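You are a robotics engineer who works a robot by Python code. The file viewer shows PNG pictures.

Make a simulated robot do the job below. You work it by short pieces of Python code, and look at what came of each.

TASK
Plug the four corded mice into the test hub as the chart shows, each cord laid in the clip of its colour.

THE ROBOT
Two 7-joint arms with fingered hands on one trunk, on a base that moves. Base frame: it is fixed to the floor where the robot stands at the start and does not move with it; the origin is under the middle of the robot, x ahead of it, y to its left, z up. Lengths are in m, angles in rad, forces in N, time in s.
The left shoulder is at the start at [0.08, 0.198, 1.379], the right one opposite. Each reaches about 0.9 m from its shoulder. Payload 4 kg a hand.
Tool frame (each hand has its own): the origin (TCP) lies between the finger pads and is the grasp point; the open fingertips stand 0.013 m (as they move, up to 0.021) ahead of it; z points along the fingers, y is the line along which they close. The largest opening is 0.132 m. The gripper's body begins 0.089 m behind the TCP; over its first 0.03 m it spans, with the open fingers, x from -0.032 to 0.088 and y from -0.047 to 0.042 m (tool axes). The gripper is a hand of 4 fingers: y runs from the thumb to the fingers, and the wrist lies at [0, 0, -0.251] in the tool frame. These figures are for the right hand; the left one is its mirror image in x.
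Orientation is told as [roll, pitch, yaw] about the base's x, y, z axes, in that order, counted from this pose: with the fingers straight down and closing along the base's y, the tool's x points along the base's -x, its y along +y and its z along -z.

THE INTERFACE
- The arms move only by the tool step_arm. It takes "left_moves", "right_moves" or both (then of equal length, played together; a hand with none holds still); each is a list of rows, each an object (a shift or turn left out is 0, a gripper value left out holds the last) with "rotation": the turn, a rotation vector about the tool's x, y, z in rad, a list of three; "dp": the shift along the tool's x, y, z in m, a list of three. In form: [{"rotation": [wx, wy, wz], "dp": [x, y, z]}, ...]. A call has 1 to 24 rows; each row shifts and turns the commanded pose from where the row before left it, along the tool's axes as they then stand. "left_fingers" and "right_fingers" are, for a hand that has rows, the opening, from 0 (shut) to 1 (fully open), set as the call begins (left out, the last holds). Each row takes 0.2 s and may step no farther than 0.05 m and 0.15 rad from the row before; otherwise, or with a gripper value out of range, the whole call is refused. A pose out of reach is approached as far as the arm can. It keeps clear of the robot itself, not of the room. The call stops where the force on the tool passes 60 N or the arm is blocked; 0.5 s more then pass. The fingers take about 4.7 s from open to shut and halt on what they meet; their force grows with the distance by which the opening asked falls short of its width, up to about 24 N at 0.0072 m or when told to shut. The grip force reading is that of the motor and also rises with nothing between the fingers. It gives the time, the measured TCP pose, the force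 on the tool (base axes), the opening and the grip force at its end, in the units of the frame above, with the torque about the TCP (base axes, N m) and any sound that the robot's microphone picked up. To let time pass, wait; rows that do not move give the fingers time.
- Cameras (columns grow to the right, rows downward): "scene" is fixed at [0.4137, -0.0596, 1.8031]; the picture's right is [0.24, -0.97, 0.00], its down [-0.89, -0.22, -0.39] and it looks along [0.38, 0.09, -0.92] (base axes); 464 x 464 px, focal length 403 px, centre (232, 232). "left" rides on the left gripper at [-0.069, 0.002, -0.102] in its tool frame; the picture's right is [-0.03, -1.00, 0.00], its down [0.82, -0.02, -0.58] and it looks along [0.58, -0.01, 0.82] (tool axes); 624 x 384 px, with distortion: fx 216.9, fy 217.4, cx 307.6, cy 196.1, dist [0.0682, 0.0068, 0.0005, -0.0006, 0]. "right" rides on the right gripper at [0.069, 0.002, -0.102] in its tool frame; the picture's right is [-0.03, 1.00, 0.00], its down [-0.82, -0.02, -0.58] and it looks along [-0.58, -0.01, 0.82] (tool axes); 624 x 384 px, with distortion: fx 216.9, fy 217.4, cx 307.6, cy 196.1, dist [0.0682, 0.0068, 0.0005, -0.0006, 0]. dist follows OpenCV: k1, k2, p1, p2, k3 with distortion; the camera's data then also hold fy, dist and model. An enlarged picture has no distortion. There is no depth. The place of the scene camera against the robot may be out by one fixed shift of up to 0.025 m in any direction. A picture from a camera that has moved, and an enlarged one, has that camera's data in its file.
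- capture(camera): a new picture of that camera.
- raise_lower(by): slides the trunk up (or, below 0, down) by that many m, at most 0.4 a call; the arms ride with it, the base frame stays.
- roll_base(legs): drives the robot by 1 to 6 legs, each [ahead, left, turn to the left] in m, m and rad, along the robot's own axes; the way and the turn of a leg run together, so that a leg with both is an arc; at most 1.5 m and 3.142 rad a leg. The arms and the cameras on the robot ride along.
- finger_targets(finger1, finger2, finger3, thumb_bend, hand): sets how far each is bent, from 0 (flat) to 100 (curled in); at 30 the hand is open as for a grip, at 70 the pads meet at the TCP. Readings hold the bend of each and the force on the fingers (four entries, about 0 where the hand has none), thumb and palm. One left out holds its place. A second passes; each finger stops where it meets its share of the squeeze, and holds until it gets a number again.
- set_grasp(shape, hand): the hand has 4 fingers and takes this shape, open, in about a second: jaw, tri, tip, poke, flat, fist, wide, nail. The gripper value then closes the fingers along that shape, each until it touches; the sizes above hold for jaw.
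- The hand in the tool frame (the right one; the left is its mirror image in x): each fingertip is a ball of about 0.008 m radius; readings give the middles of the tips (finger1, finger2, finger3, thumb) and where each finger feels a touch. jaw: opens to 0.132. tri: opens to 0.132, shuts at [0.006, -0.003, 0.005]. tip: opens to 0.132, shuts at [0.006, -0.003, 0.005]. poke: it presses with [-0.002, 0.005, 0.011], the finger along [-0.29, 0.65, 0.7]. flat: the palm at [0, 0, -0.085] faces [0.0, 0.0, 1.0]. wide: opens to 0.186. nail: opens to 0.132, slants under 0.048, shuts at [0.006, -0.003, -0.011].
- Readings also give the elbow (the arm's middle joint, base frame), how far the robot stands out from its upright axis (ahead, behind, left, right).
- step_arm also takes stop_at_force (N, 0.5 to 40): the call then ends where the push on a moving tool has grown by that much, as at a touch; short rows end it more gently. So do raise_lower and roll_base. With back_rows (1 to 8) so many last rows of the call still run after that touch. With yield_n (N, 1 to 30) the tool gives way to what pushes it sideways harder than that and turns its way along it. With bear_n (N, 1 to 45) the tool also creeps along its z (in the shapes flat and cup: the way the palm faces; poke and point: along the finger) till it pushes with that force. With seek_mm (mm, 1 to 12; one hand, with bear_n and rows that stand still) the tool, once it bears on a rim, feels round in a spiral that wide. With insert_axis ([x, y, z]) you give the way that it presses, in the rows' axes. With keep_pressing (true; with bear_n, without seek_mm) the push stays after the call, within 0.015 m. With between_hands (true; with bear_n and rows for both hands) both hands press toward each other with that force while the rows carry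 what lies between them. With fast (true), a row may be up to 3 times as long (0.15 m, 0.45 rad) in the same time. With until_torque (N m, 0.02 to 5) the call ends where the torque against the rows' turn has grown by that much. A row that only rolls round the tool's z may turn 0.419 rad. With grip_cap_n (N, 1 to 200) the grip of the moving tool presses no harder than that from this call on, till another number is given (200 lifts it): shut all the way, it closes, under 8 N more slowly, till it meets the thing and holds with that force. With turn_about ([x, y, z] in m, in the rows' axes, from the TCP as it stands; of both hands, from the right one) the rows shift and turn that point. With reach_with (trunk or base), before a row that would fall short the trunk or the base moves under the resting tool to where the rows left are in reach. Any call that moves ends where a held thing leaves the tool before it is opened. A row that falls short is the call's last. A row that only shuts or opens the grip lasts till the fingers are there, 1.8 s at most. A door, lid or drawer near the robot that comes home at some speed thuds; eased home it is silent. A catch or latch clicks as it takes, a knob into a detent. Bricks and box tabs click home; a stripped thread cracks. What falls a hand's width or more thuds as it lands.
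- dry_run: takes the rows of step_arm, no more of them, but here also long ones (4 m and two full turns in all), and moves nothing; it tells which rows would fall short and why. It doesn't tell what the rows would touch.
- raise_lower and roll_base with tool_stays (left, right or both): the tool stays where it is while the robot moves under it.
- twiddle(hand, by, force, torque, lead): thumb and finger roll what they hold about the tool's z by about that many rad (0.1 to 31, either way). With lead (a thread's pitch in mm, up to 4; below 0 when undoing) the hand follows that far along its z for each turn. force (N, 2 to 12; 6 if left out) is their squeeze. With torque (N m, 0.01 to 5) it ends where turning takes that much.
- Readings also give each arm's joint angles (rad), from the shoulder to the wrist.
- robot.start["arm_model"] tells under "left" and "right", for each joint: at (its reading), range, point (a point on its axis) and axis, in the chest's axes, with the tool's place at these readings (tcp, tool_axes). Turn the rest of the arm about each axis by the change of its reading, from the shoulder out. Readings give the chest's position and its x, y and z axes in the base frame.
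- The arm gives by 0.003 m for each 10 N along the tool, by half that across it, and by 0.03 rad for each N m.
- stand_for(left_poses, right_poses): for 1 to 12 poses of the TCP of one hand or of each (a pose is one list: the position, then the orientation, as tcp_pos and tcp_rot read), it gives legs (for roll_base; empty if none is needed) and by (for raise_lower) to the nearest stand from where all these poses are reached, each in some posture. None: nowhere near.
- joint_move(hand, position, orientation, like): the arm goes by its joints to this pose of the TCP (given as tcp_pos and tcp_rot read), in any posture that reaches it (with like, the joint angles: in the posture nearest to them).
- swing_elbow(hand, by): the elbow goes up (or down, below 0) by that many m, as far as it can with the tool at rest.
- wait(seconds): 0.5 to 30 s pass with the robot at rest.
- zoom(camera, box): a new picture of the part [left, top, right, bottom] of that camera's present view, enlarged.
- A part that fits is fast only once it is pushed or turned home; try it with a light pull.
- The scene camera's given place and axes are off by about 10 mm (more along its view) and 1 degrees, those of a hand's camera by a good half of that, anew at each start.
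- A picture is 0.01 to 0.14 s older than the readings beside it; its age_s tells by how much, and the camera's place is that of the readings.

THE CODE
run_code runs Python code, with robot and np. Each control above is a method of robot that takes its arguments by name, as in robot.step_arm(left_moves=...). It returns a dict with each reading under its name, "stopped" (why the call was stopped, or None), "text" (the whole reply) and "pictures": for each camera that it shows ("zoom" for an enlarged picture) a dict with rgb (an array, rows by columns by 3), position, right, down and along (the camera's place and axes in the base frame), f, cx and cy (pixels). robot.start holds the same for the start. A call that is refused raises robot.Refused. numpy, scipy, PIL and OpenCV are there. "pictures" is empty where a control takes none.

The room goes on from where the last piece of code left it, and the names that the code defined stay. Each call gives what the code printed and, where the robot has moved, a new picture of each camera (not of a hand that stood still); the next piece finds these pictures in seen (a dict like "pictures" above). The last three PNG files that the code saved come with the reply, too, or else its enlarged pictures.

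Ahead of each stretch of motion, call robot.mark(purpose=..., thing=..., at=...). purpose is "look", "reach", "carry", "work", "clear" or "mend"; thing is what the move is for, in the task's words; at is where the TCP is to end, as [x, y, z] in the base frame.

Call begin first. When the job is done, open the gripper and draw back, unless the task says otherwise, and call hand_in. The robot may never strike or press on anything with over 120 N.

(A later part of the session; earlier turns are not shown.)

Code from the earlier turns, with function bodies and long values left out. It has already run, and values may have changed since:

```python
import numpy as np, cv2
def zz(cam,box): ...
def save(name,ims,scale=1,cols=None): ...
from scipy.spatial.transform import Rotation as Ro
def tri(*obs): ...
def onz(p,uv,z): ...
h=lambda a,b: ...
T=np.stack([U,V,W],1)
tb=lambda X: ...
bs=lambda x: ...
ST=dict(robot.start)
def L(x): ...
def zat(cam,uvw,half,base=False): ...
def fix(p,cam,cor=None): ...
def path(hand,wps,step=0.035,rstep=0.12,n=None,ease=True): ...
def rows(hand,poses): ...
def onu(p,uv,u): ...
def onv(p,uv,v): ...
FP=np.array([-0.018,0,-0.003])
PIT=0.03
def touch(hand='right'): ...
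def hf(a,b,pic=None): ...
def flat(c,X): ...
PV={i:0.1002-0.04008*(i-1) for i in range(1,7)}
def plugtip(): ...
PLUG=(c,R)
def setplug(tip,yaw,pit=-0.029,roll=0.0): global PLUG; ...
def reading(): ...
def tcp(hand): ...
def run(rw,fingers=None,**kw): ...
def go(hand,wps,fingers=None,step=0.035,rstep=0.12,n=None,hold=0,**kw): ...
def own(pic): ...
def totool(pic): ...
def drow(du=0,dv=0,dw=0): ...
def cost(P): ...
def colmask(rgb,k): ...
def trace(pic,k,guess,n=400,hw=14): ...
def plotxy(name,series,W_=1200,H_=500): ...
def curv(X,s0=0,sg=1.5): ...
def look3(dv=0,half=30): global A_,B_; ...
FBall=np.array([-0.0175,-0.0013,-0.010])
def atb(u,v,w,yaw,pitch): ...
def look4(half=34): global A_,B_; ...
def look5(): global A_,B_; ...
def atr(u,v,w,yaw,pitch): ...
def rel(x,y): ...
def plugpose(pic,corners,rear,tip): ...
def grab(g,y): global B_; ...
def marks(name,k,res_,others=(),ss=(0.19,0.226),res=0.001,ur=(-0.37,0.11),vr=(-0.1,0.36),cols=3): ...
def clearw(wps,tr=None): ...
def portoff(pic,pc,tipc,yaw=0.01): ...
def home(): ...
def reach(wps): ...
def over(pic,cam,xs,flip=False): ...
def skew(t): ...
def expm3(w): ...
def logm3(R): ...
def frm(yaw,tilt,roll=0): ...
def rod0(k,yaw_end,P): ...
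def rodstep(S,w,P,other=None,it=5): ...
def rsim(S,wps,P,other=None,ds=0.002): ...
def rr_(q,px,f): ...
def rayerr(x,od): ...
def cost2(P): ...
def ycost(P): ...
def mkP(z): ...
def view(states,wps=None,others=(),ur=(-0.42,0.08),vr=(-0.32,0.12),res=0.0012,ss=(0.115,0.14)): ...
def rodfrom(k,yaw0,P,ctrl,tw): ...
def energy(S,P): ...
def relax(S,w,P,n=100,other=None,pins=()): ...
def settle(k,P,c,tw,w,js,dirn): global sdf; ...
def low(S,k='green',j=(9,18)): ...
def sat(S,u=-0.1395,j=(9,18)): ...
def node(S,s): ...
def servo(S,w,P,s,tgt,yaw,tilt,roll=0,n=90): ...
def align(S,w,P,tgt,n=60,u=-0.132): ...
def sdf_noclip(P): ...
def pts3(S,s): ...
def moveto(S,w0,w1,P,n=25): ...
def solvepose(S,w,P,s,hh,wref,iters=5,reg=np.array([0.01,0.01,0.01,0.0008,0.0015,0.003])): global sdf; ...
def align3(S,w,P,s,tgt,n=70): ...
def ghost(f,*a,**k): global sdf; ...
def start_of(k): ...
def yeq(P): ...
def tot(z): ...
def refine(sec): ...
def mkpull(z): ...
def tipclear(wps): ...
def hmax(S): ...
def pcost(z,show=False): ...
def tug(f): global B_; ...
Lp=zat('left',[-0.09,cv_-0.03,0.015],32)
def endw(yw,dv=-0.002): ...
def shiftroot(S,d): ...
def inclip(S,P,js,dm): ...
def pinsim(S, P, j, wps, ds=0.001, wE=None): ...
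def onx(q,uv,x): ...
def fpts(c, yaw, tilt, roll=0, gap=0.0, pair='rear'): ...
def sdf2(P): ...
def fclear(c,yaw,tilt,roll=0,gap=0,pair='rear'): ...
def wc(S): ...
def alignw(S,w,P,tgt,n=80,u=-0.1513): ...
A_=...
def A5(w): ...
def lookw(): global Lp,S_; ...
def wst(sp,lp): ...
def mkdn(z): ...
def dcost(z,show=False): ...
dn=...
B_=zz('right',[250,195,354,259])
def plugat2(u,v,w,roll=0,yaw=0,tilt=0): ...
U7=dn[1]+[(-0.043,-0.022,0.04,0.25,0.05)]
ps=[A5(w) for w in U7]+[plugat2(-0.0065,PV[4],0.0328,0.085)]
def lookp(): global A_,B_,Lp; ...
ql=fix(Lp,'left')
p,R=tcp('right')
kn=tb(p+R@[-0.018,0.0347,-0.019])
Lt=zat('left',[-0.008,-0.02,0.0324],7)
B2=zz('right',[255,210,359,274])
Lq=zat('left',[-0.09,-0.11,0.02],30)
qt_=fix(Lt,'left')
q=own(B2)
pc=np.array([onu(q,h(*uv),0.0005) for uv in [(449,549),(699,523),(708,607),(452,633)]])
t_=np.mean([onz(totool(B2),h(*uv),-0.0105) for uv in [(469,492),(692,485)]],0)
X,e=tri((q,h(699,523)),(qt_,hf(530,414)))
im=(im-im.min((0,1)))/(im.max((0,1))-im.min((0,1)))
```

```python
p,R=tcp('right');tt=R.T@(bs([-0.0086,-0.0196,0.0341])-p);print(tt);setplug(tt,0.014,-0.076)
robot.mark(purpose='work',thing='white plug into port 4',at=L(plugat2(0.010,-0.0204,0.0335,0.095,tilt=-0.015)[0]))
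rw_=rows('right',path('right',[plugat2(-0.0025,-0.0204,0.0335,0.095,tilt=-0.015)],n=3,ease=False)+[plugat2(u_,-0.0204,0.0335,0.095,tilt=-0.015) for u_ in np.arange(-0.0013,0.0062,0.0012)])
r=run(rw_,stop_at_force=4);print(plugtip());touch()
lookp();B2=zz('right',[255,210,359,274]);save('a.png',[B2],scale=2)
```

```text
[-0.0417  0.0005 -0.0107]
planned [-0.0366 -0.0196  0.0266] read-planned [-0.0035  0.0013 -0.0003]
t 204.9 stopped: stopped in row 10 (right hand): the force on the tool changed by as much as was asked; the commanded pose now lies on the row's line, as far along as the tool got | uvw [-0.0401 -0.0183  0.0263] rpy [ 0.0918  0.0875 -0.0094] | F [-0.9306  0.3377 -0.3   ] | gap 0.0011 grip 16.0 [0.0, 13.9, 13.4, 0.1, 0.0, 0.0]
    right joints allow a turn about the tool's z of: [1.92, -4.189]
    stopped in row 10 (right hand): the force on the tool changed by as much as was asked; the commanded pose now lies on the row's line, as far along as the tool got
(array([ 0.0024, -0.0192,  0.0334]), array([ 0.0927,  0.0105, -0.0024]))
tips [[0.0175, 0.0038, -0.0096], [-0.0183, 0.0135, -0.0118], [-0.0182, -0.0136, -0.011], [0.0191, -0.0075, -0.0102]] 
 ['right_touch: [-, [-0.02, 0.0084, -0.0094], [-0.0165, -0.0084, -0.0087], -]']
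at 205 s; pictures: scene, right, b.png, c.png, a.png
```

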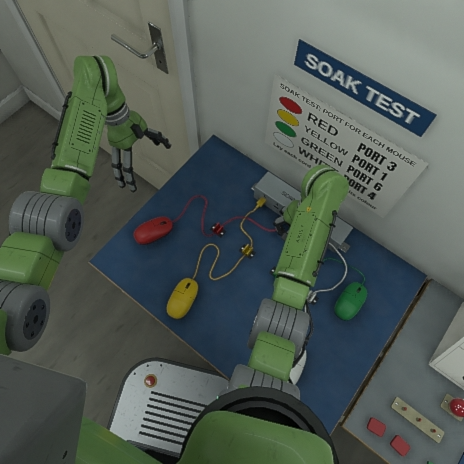

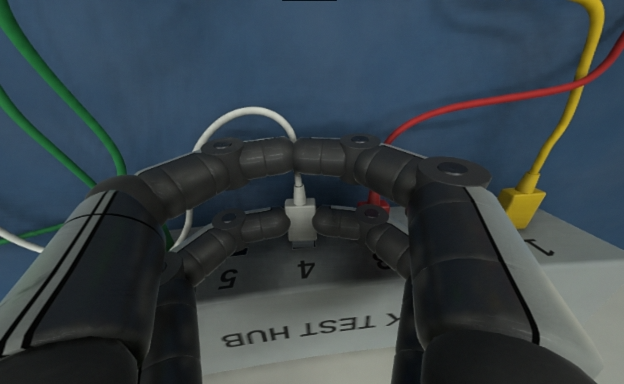

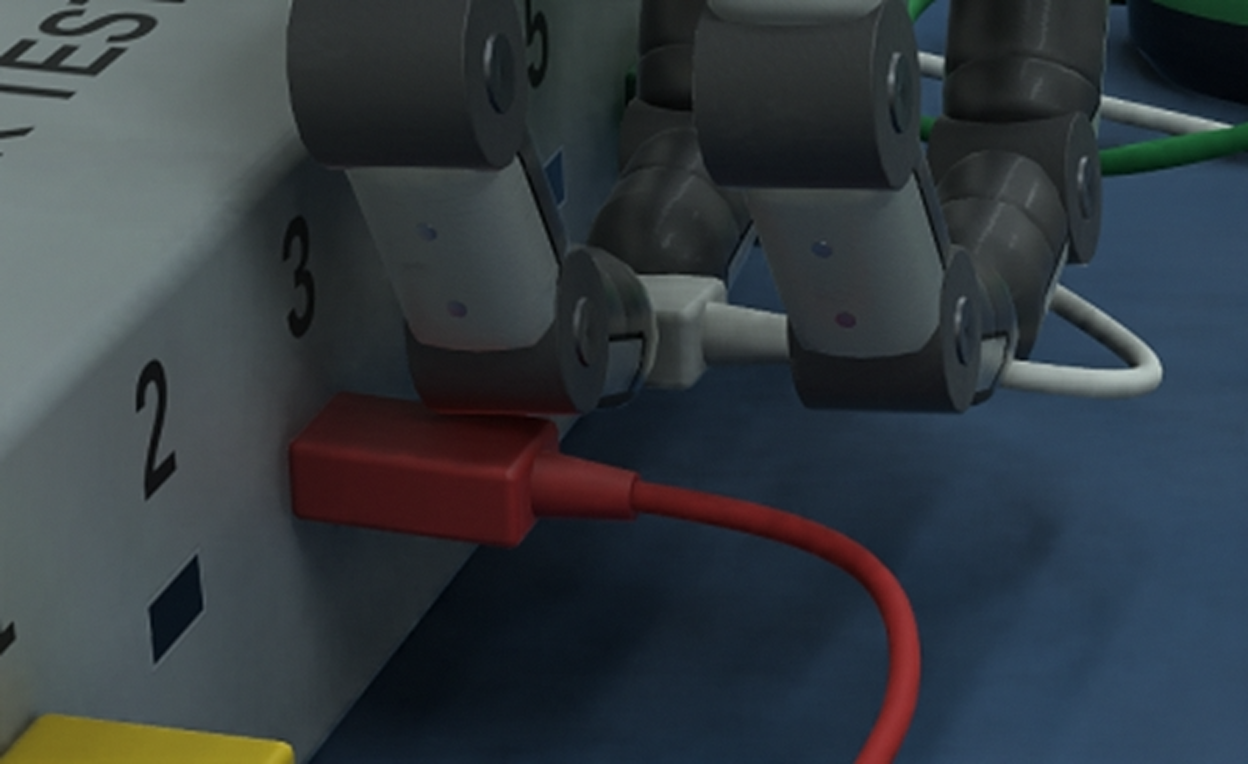

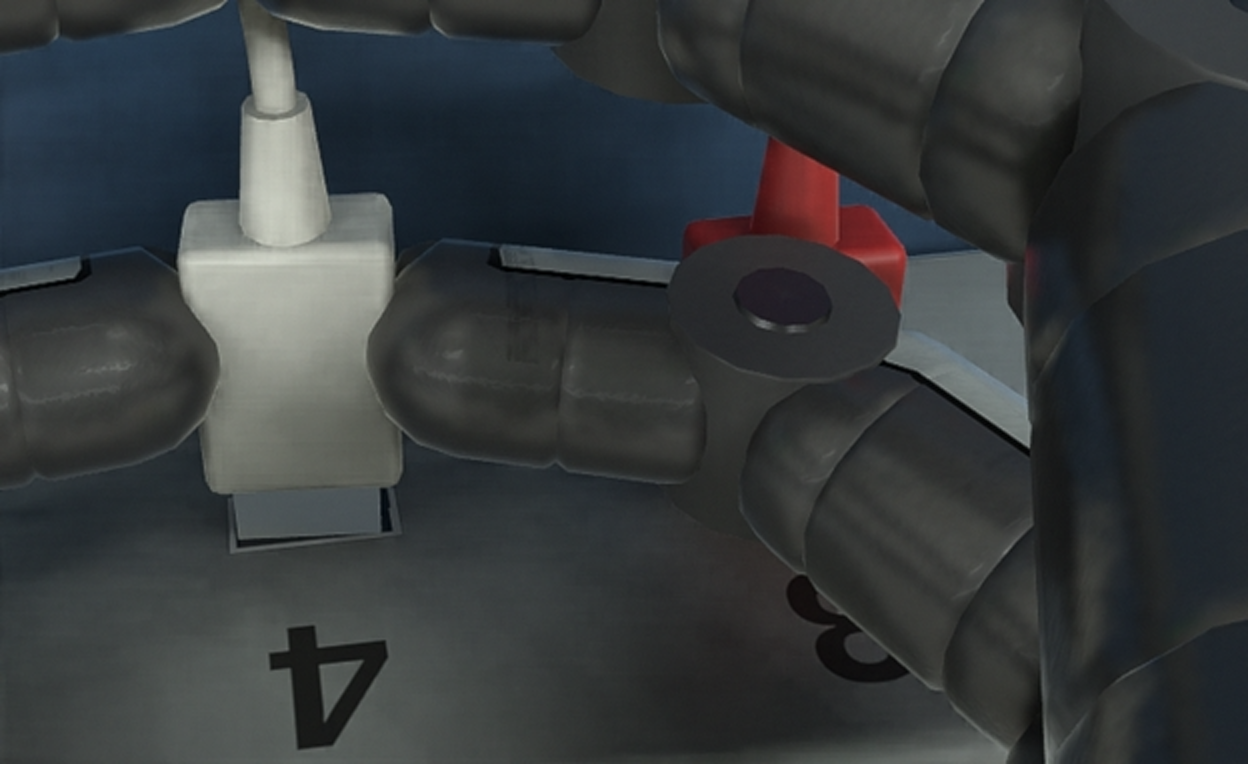

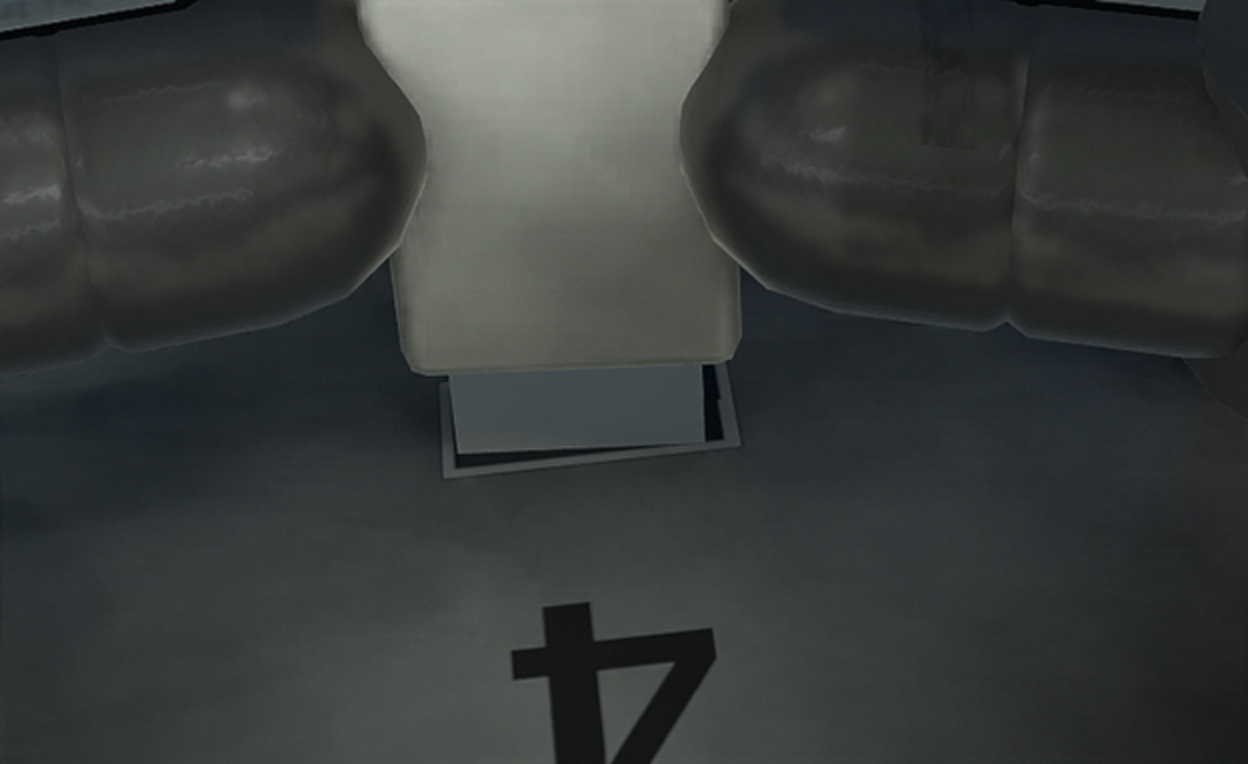

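```python
t0_,e0_=plugtip()
ps=[plugat2(t0_[0]+0.0015*i,t0_[1]+0.0003*min(i/2,1),t0_[2],e0_[0]+0.01*min(i/4,1),e0_[2],-e0_[1]) for i in range(1,9)]
r=run(rows('right',ps)+[drow()]*2,stop_at_force=18);f=-(T.T@r['right_force'])[0];print('push',f,r.get('right_mean force'),plugtip());touch()
lookp();B2=zz('right',[255,210,359,274]);save('a.png',[B2],scale=2)
```

```text
planned [-0.0281 -0.0179  0.0263] read-planned [-0.0093 -0.0003 -0.0016]
t 207.3 stopped: stopped in row 9 (right hand): the force on the tool changed by as much as was asked; the commanded pose now lies on the row's line, as far along as the tool got | uvw [-0.0374 -0.0182  0.0247] rpy [ 0.1045  0.0936 -0.0096] | F [-5.7989 -1.0549  2.8   ] | gap 0.0011 grip 16.2 [0.0, 16.5, 14.2, 0.1, 0.0, 0.1]
    right joints allow a turn about the tool's z of: [1.92, -4.189]
    stopped in row 9 (right hand): the force on the tool changed by as much as was asked; the commanded pose now lies on the row's line, as far along as the tool got
push 5.798902922174097 None (array([ 0.0051, -0.0193,  0.0315]), array([ 0.1054,  0.0165, -0.0036]))
tips [[0.0175, 0.0038, -0.0096], [-0.0183, 0.0135, -0.0118], [-0.0182, -0.0136, -0.011], [0.0191, -0.0075, -0.0102]] 
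 ['right_touch: [-, [-0.0169, 0.0104, -0.0101], [-0.0182, -0.0077, -0.0072], -]']
at 207 s; pictures: scene, b.png, c.png, a.png
```

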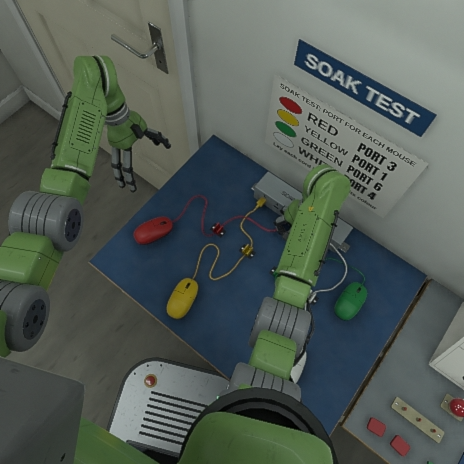

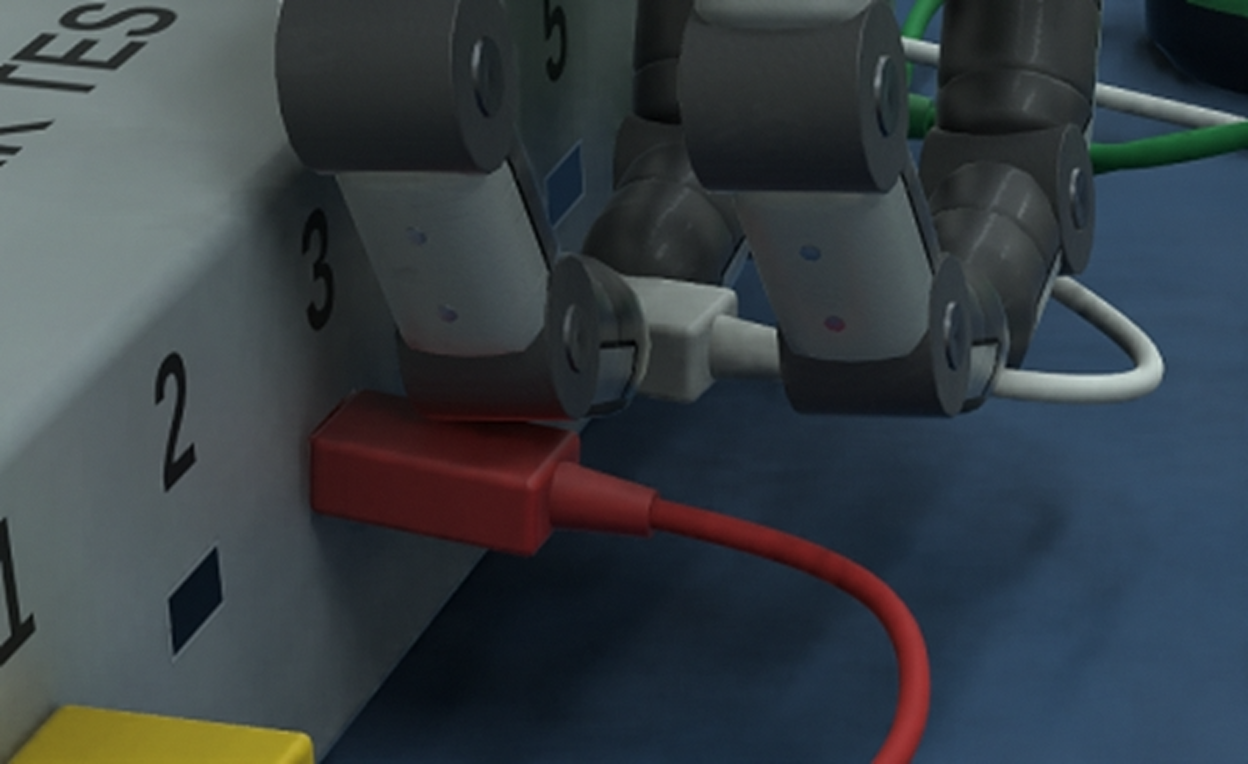

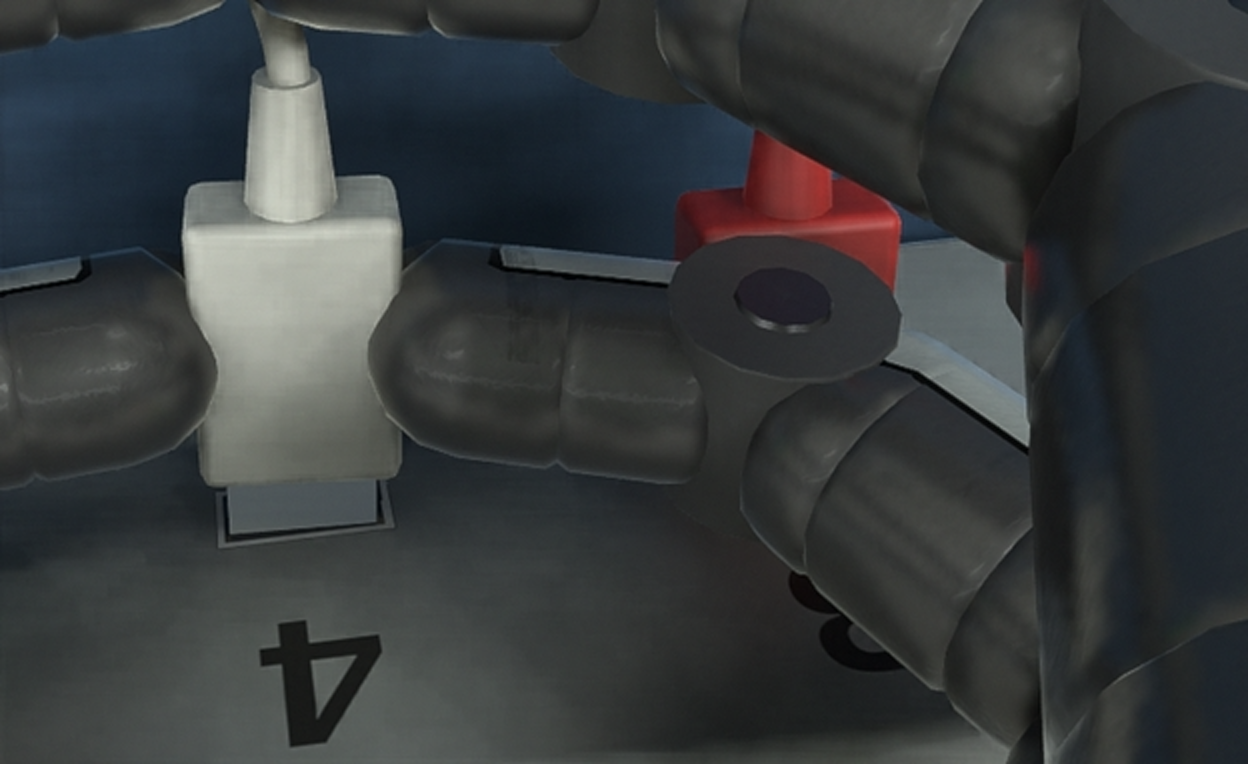

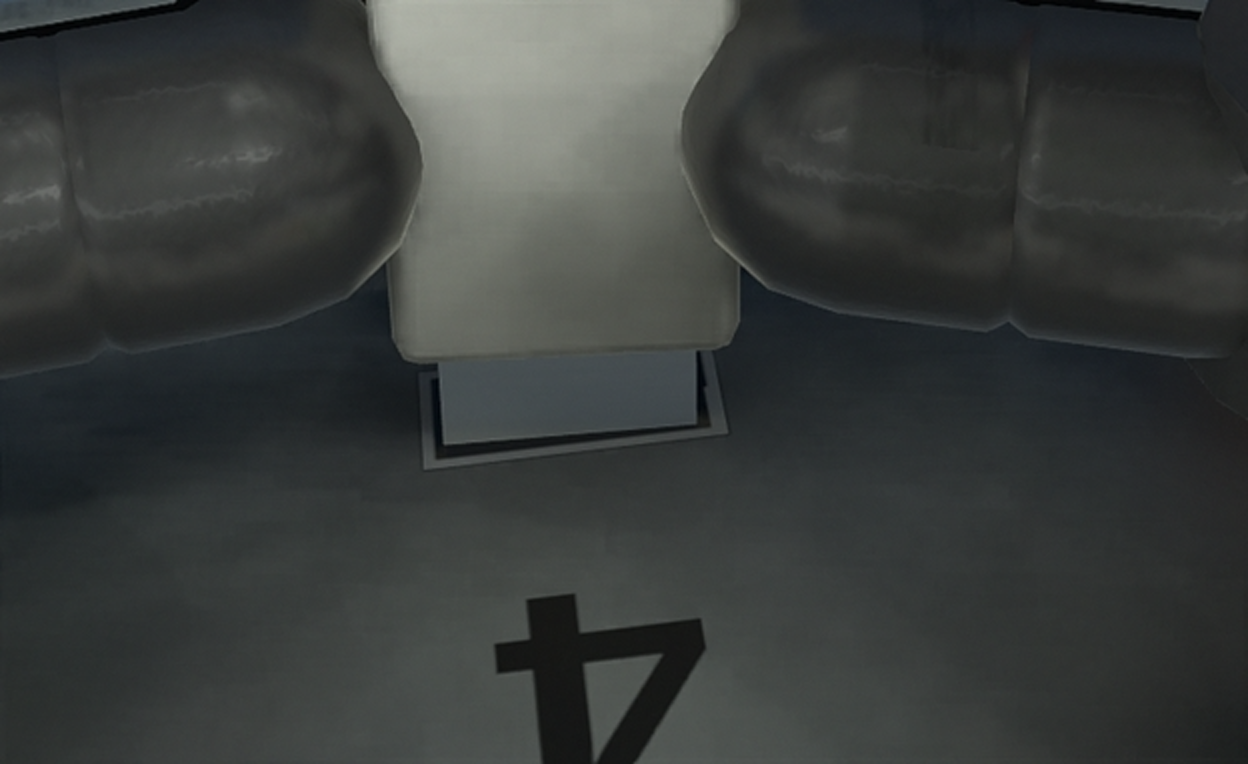

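```python
lookp();print(ST['text']);print(FP,FBall,PIT,plugtip())
```

```text
clock: 207.3
left_tcp_pos: [0.91, 0.2873, 0.9424]
left_tcp_rot: [0.042, 0.29, 1.29]
left_force: [0.2, -0.4, -0.1]
left_moment: [0.03, -0.03, -0.01]
left_finger_gap: 0.1322
left_grip_force: 0.1
left_shape: jaw
left_bend: [30.0, 30.0, 30.0, 30.0]
left_finger forces: [0.1, 0.1, 0.1, 0.1, 0.0, 0.0]
left_fingertips: [[-0.0181, 0.074, 0.006], [0.0183, 0.0741, 0.0048], [0.018, -0.0738, 0.0055], [-0.0179, -0.074, 0.0051]]
left_joint angles: [0.065, 0.586, 0.632, 0.565, 2.457, 2.463, -1.23]
left_elbow: [0.63, 0.334, 1.1577]
right_tcp_pos: [0.8567, -0.11, 0.8241]
right_tcp_rot: [0.104, 0.094, -0.447]
right_force: [-5.7, 1.5, 2.8]
right_moment: [-0.08, -0.1, -0.01]
right_finger_gap: 0.0011
right_grip_force: 16.2
right_shape: nail
right_bend: [76.0, 72.0, 72.0, 62.0]
right_finger forces: [0.0, 16.5, 14.2, 0.1, 0.0, 0.1]
right_fingertips: [[0.0175, 0.0038, -0.0096], [-0.0183, 0.0135, -0.0118], [-0.0182, -0.0136, -0.011], [0.0191, -0.0075, -0.0102]]
right_touch: [-, [-0.0169, 0.0104, -0.0101], [-0.0182, -0.0077, -0.0072], -]
right_joint angles: [0.133, 0.328, 0.398, 1.012, 2.468, 2.246, 1.108]
right_elbow: [0.5599, -0.1045, 1.0578]
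right joints allow a turn about the tool's z of: [1.92, -4.189]
trunk travel left (down, up): [-0.729, 0.111]
robot x, y, heading: [0.2934, 0.1166, -0.002]
stands out: [0.713, 0.275, 0.293, 0.32]
chest position: [0.2926, 0.1198, 1.3189]
chest axes: [[1.0, -0.001, -0.0021], [0.001, 1.0, -0.0004], [0.0021, 0.0004, 1.0]]
stopped in row 9 (right hand): the force on the tool changed by as much as was asked; the commanded pose now lies on the row's line, as far along as the tool got
[-0.018  0.    -0.003] [-0.0175 -0.0013 -0.01  ] 0.03 (array([ 0.0051, -0.0193,  0.0315]), array([ 0.1054,  0.0165, -0.0036]))
at 207 s; pictures: a.png, b.png, c.png
```

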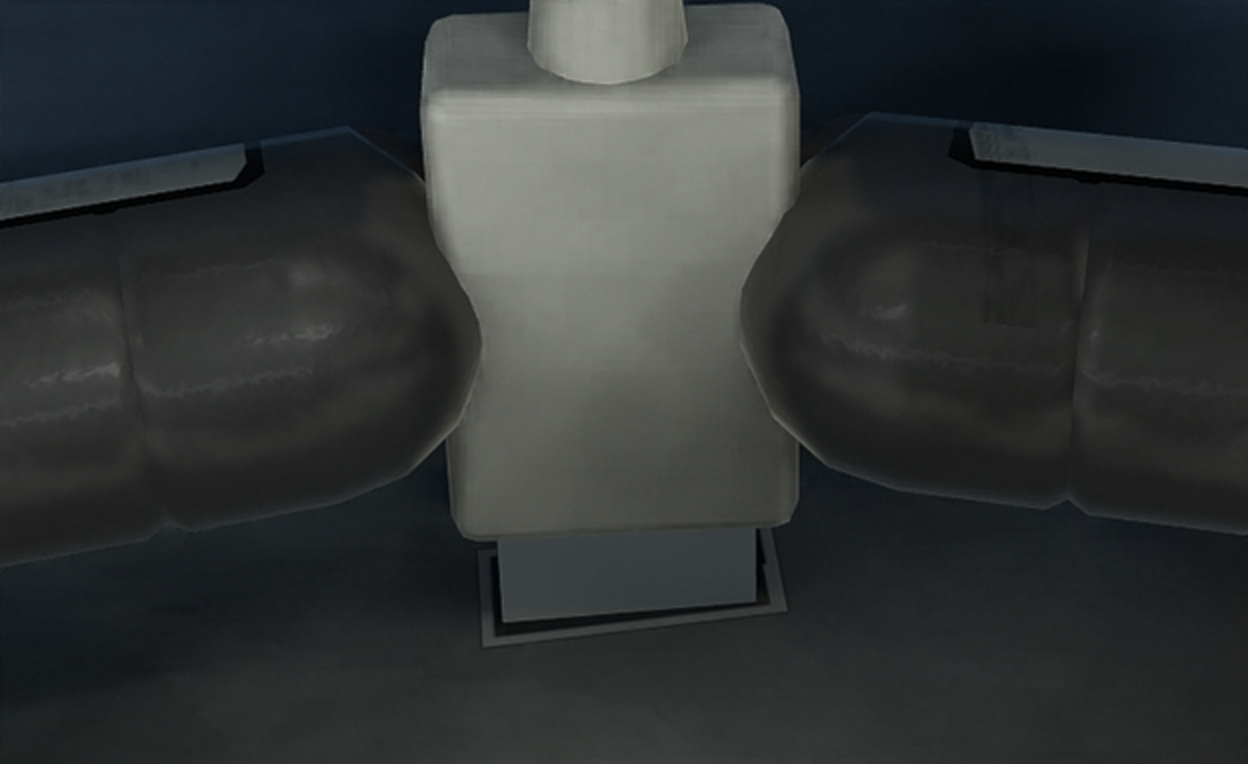

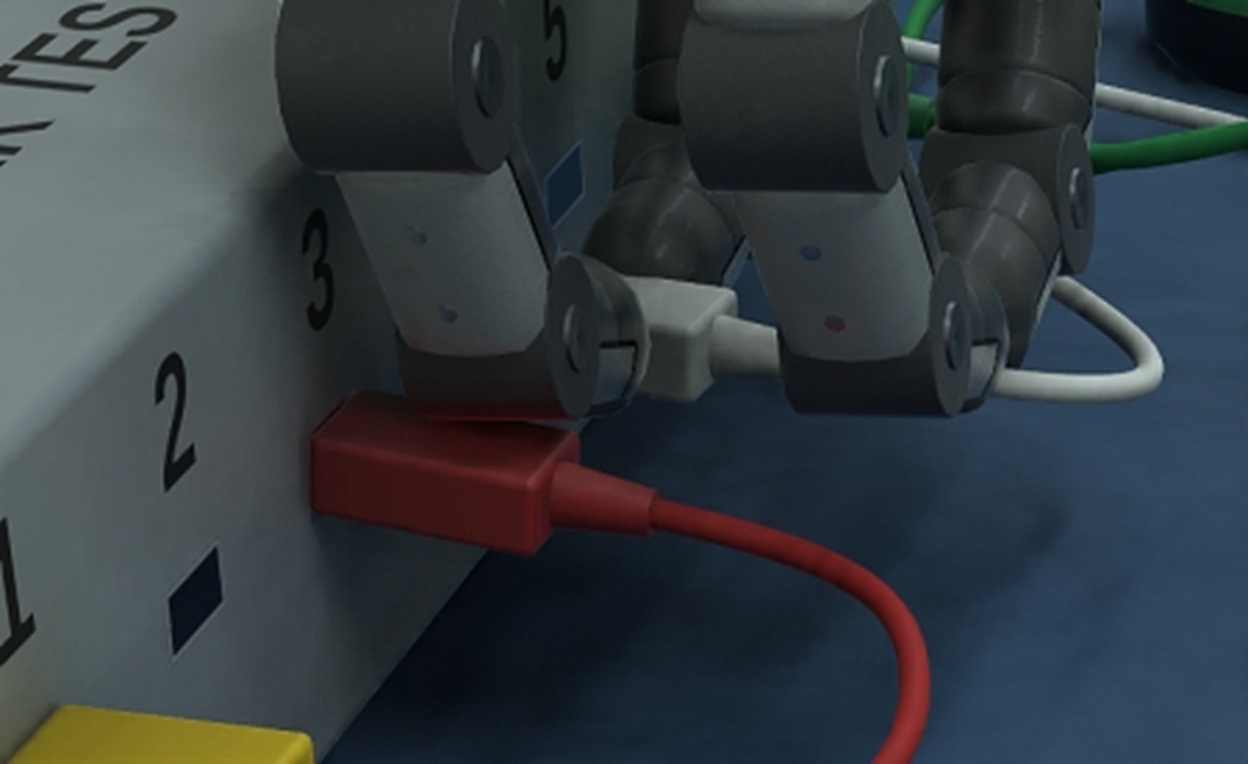

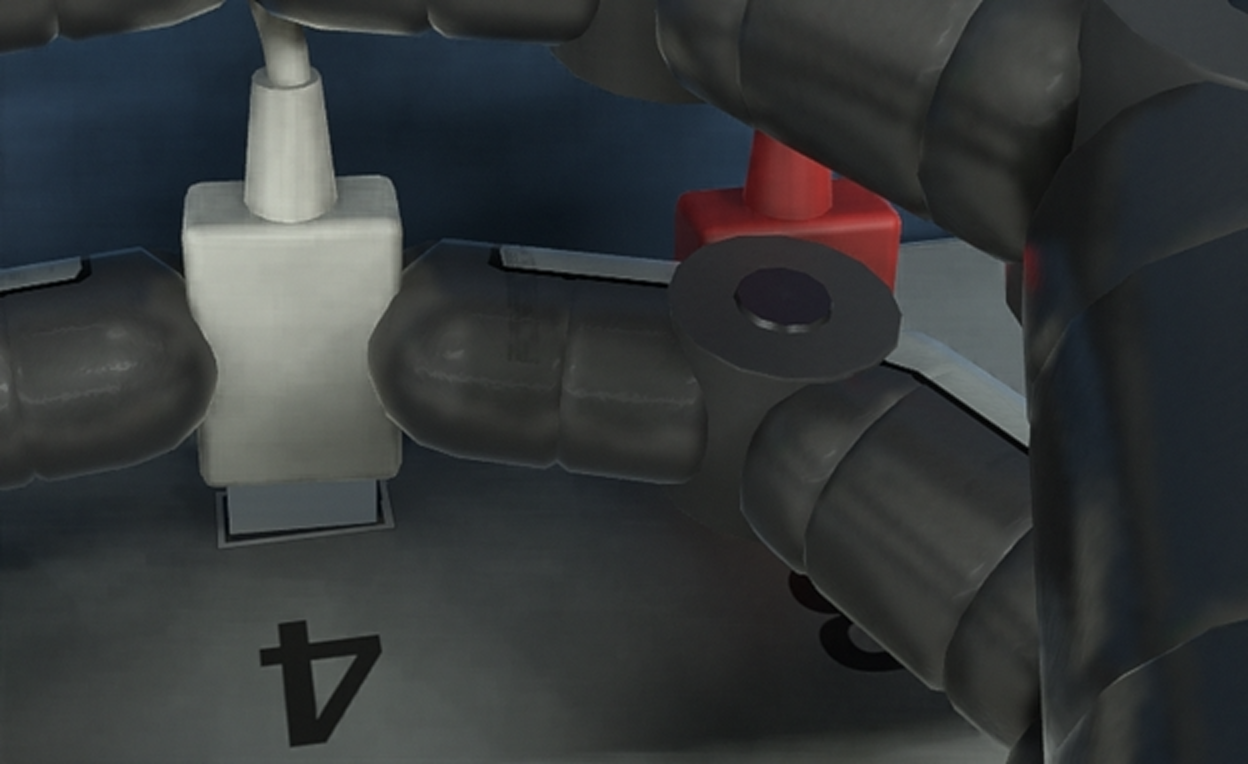

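```python
def boxl(u0,u1,v,w=0.0334,hv=0.008,hw=0.004):
    c=lambda a,b,d:[a,v+b*hv,w+d*hw]
    return [c(u0,1,1),c(u1,1,1),c(u1,-1,1),c(u0,-1,1),c(u0,1,1),c(u0,1,-1),c(u1,1,-1),c(u1,1,1),c(u1,1,-1),c(u1,-1,-1),c(u1,-1,1)]
Lq=zat('left',[-0.025,0.0,0.035],11)
im=over(Lq,'left',[boxl(0.0005,-0.0235,0.0196),boxl(-0.007,-0.031,-0.0204),[[-0.031,-0.0204,0.0334],[-0.06,-0.0204,0.0334]]],flip=True)
save('b.png',[im])
im=over(A_,'right',[boxl(0.0005,-0.0235,0.0196),boxl(-0.007,-0.031,-0.0204),boxl(0.0005,0.0005,-0.0204,hv=0.00665,hw=0.00285)])
save('c.png',[im])
```

```text
at 207 s; pictures: b.png, c.png
```

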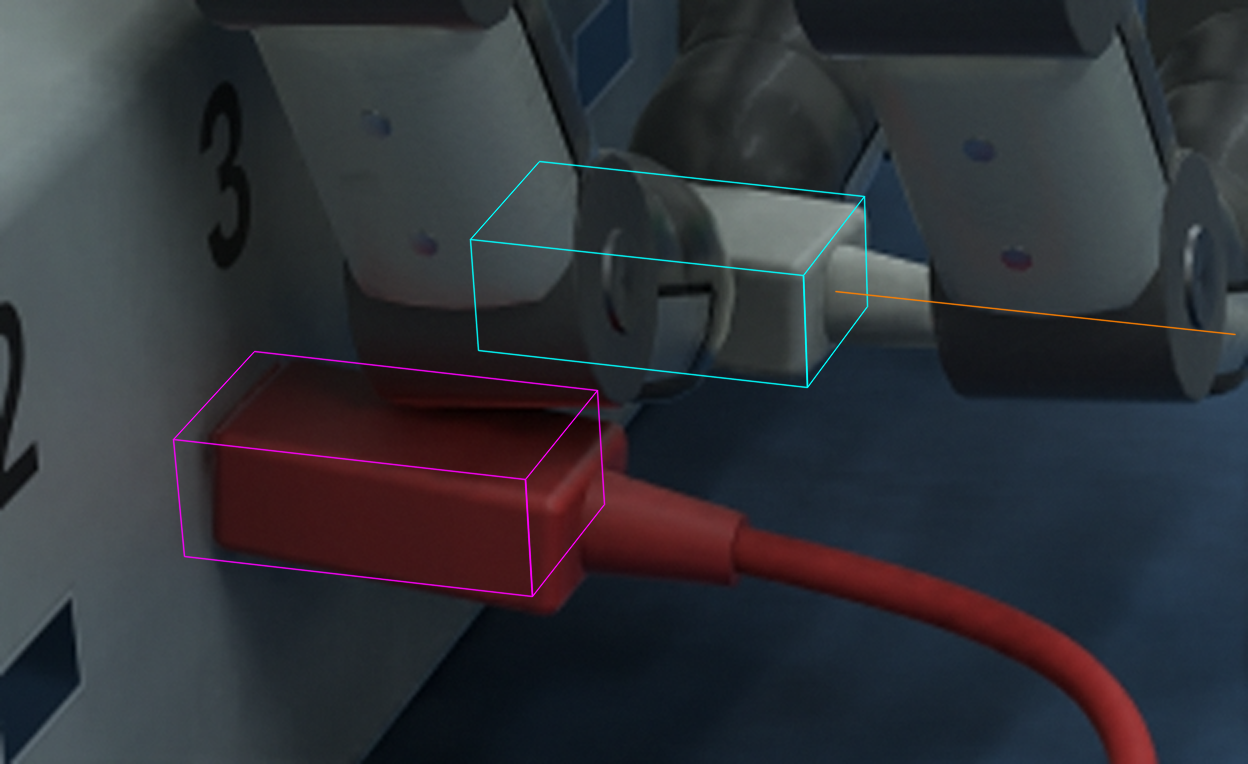

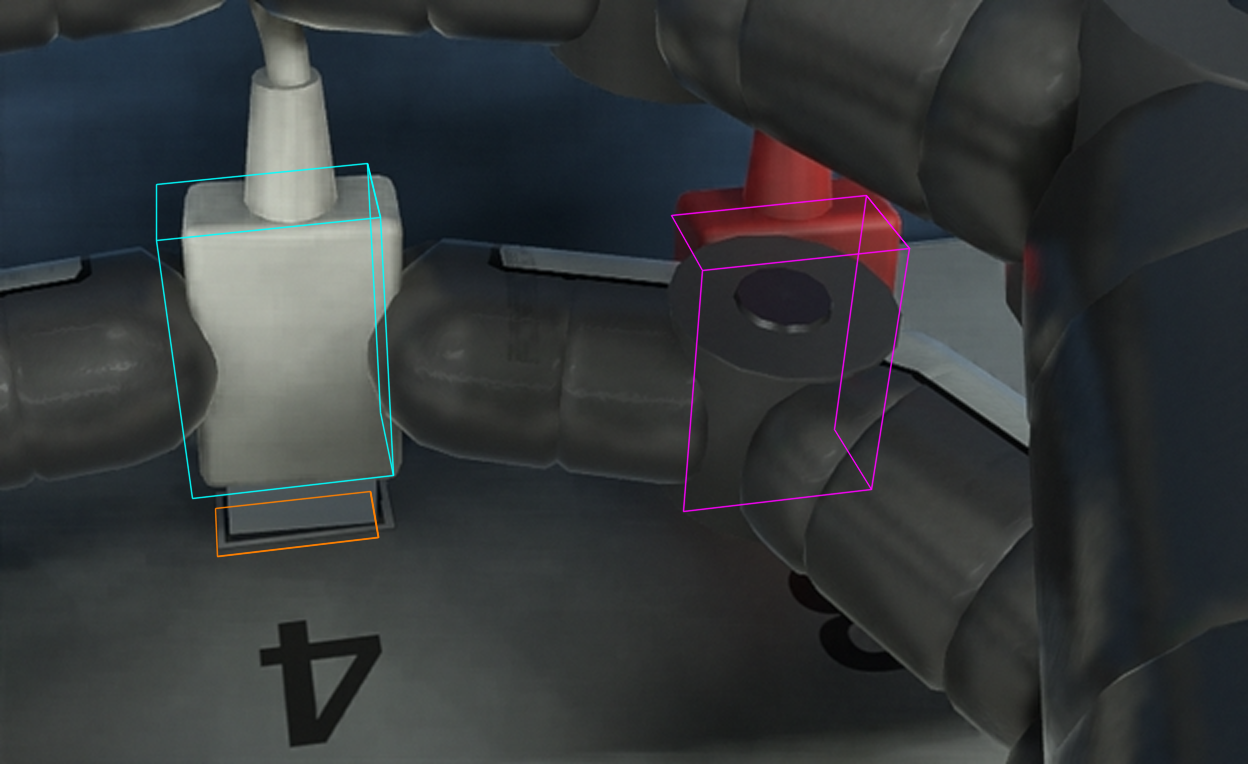

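```python
def about(piv,rv,d):
    p,R=tcp('right');P=p+R@piv;Q=Ro.from_rotvec(T@np.array(rv)).as_matrix();R2=Q@R
    return (P+T@np.array(d)-R2@piv,R2)
PB=np.array([-0.018,0,-0.009])
a1=about(PB,[-0.048,0,0],[0,-0.0003,0.0011]);a2=about(PB,[-0.048,0,0],[0.0016,-0.0003,0.0012])
robot.mark(purpose='mend',thing='plug of the white mouse into port 4',at=L(a2[0]))
r=go('right',[a1,a2],step=0.0008,rstep=0.02,hold=2,stop_at_force=7);touch();print(T.T@r['right_mean force'],T.T@r['right_moment']);lookp()
```

```text
planned [-0.0358 -0.0189  0.0258] read-planned [-0.001   0.0002 -0.0001]
t 209.0 stopped: None | uvw [-0.0361 -0.0188  0.0258] rpy [ 0.0568  0.0934 -0.0141] | F [-9.0553 -0.7005  1.6   ] | gap 0.0009 grip 16.1 [0.0, 16.9, 14.0, 0.1, 0.1, 0.0]
    right joints allow a turn about the tool's z of: [1.92, -4.189]
tips [[0.0175, 0.0038, -0.0096], [-0.0183, 0.0135, -0.0118], [-0.0182, -0.0136, -0.011], [0.0191, -0.0075, -0.0102]] 
 ['right_touch: [-, [-0.0165, 0.0096, -0.0086], [-0.0184, -0.0079, -0.0089], -]']
[-8.8366  0.1303  2.38  ] [ 0.0593 -0.1268  0.04  ]
at 209 s; pictures: scene, a.png, b.png, c.png
```

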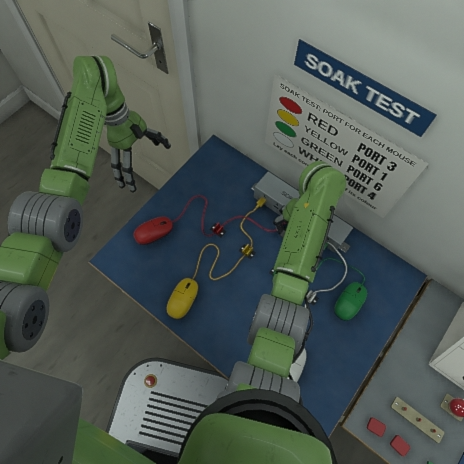

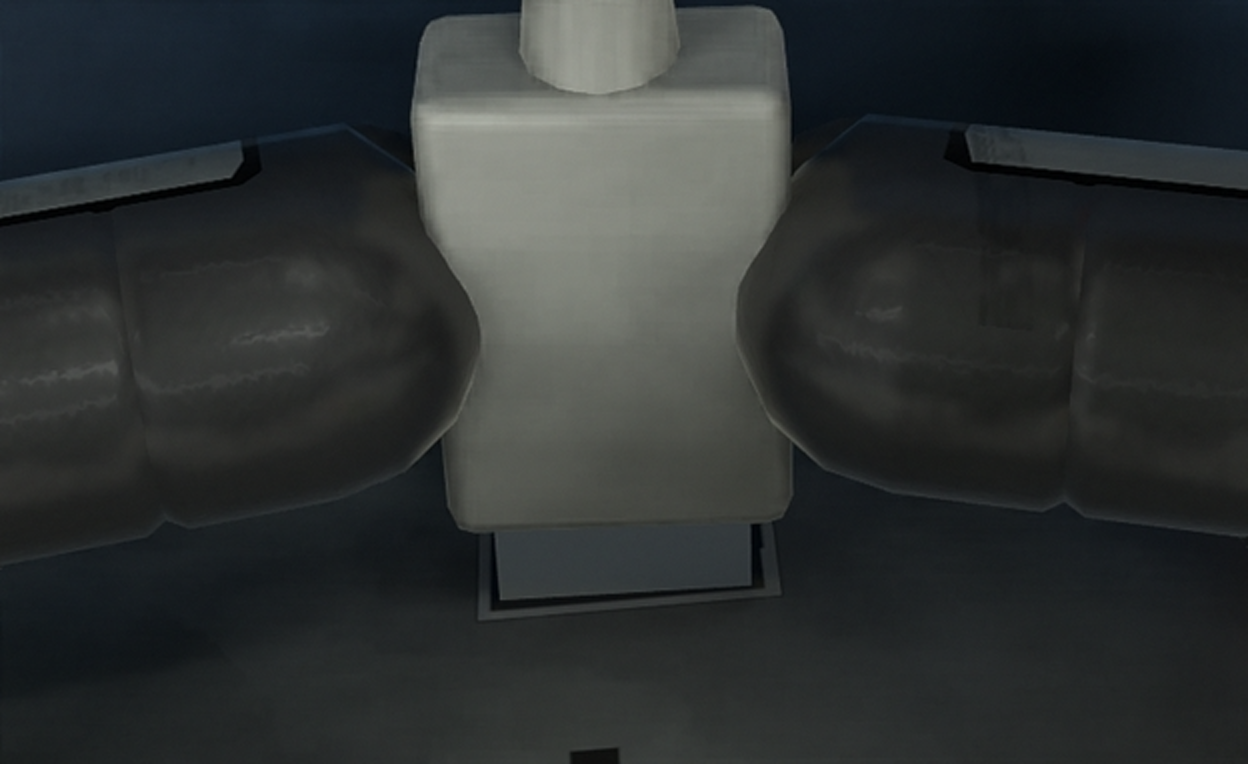

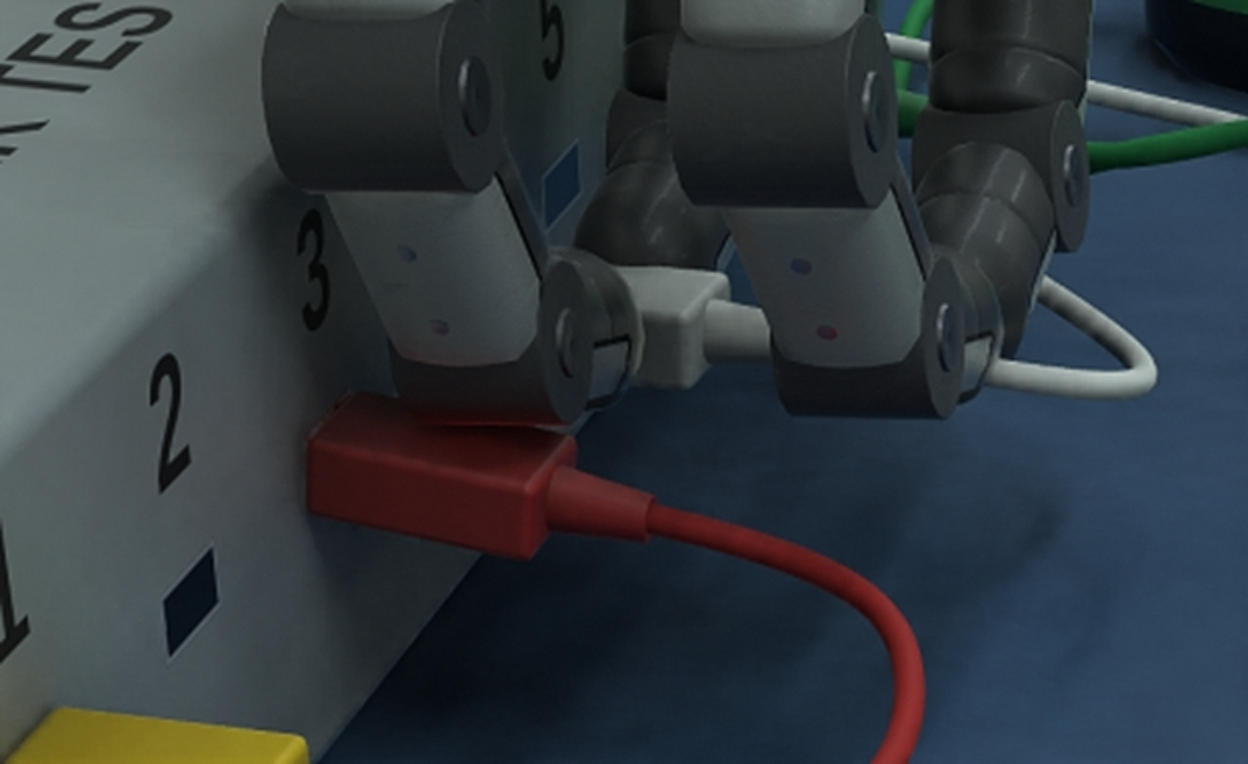

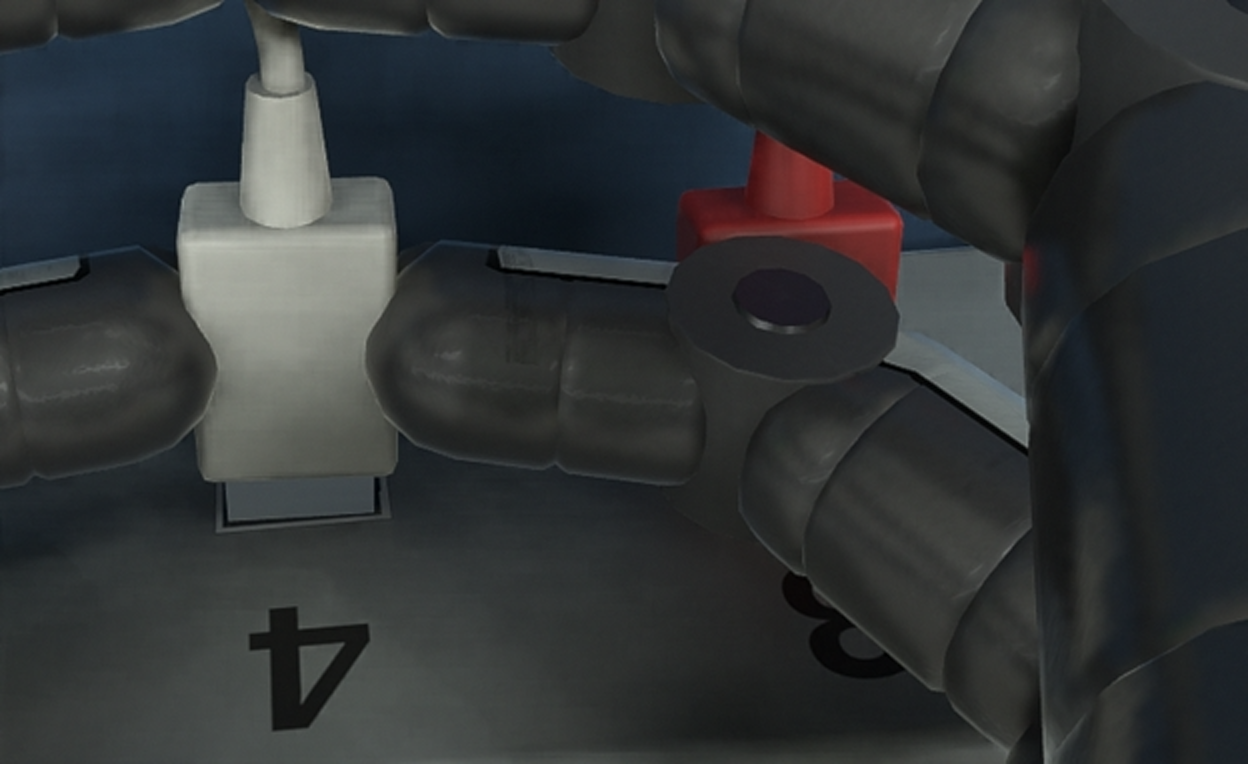

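```python
a1=about(PB,[0,-0.04,0],[0.003,0,0]);a2=about(PB,[0,-0.045,0],[0.0072,0,0])
robot.mark(purpose='work',thing='plug of the white mouse into port 4',at=L(a2[0]))
r=go('right',[a1,a2],step=0.0012,rstep=0.02,hold=2,stop_at_force=8);touch();print(r.get('right_mean force'),T.T@r['right_moment']);lookp()
```

```text
planned [-0.0286 -0.0188  0.025 ] read-planned [-0.0019  0.0001  0.0001]
t 211.2 stopped: None | uvw [-0.0291 -0.0188  0.025 ] rpy [ 0.0581  0.0499 -0.0135] | F [-10.813  -1.191   5.4  ] | gap 0.0009 grip 16.3 [0.1, 19.2, 15.1, 0.0, 0.0, 0.0]
    right joints allow a turn about the tool's z of: [1.745, -4.189]
    heard: snap
tips [[0.0175, 0.0038, -0.0096], [-0.0183, 0.0135, -0.0118], [-0.0183, -0.0131, -0.0118], [0.0191, -0.0075, -0.0102]] 
 ['right_touch: [-, [-0.0177, 0.012, -0.0099], [-0.0192, -0.0085, -0.0114], -]']
[-10.77, 4.42, 4.6] [ 0.1125 -0.1461  0.05  ]
at 211 s; pictures: scene, right, a.png, b.png, c.png
```

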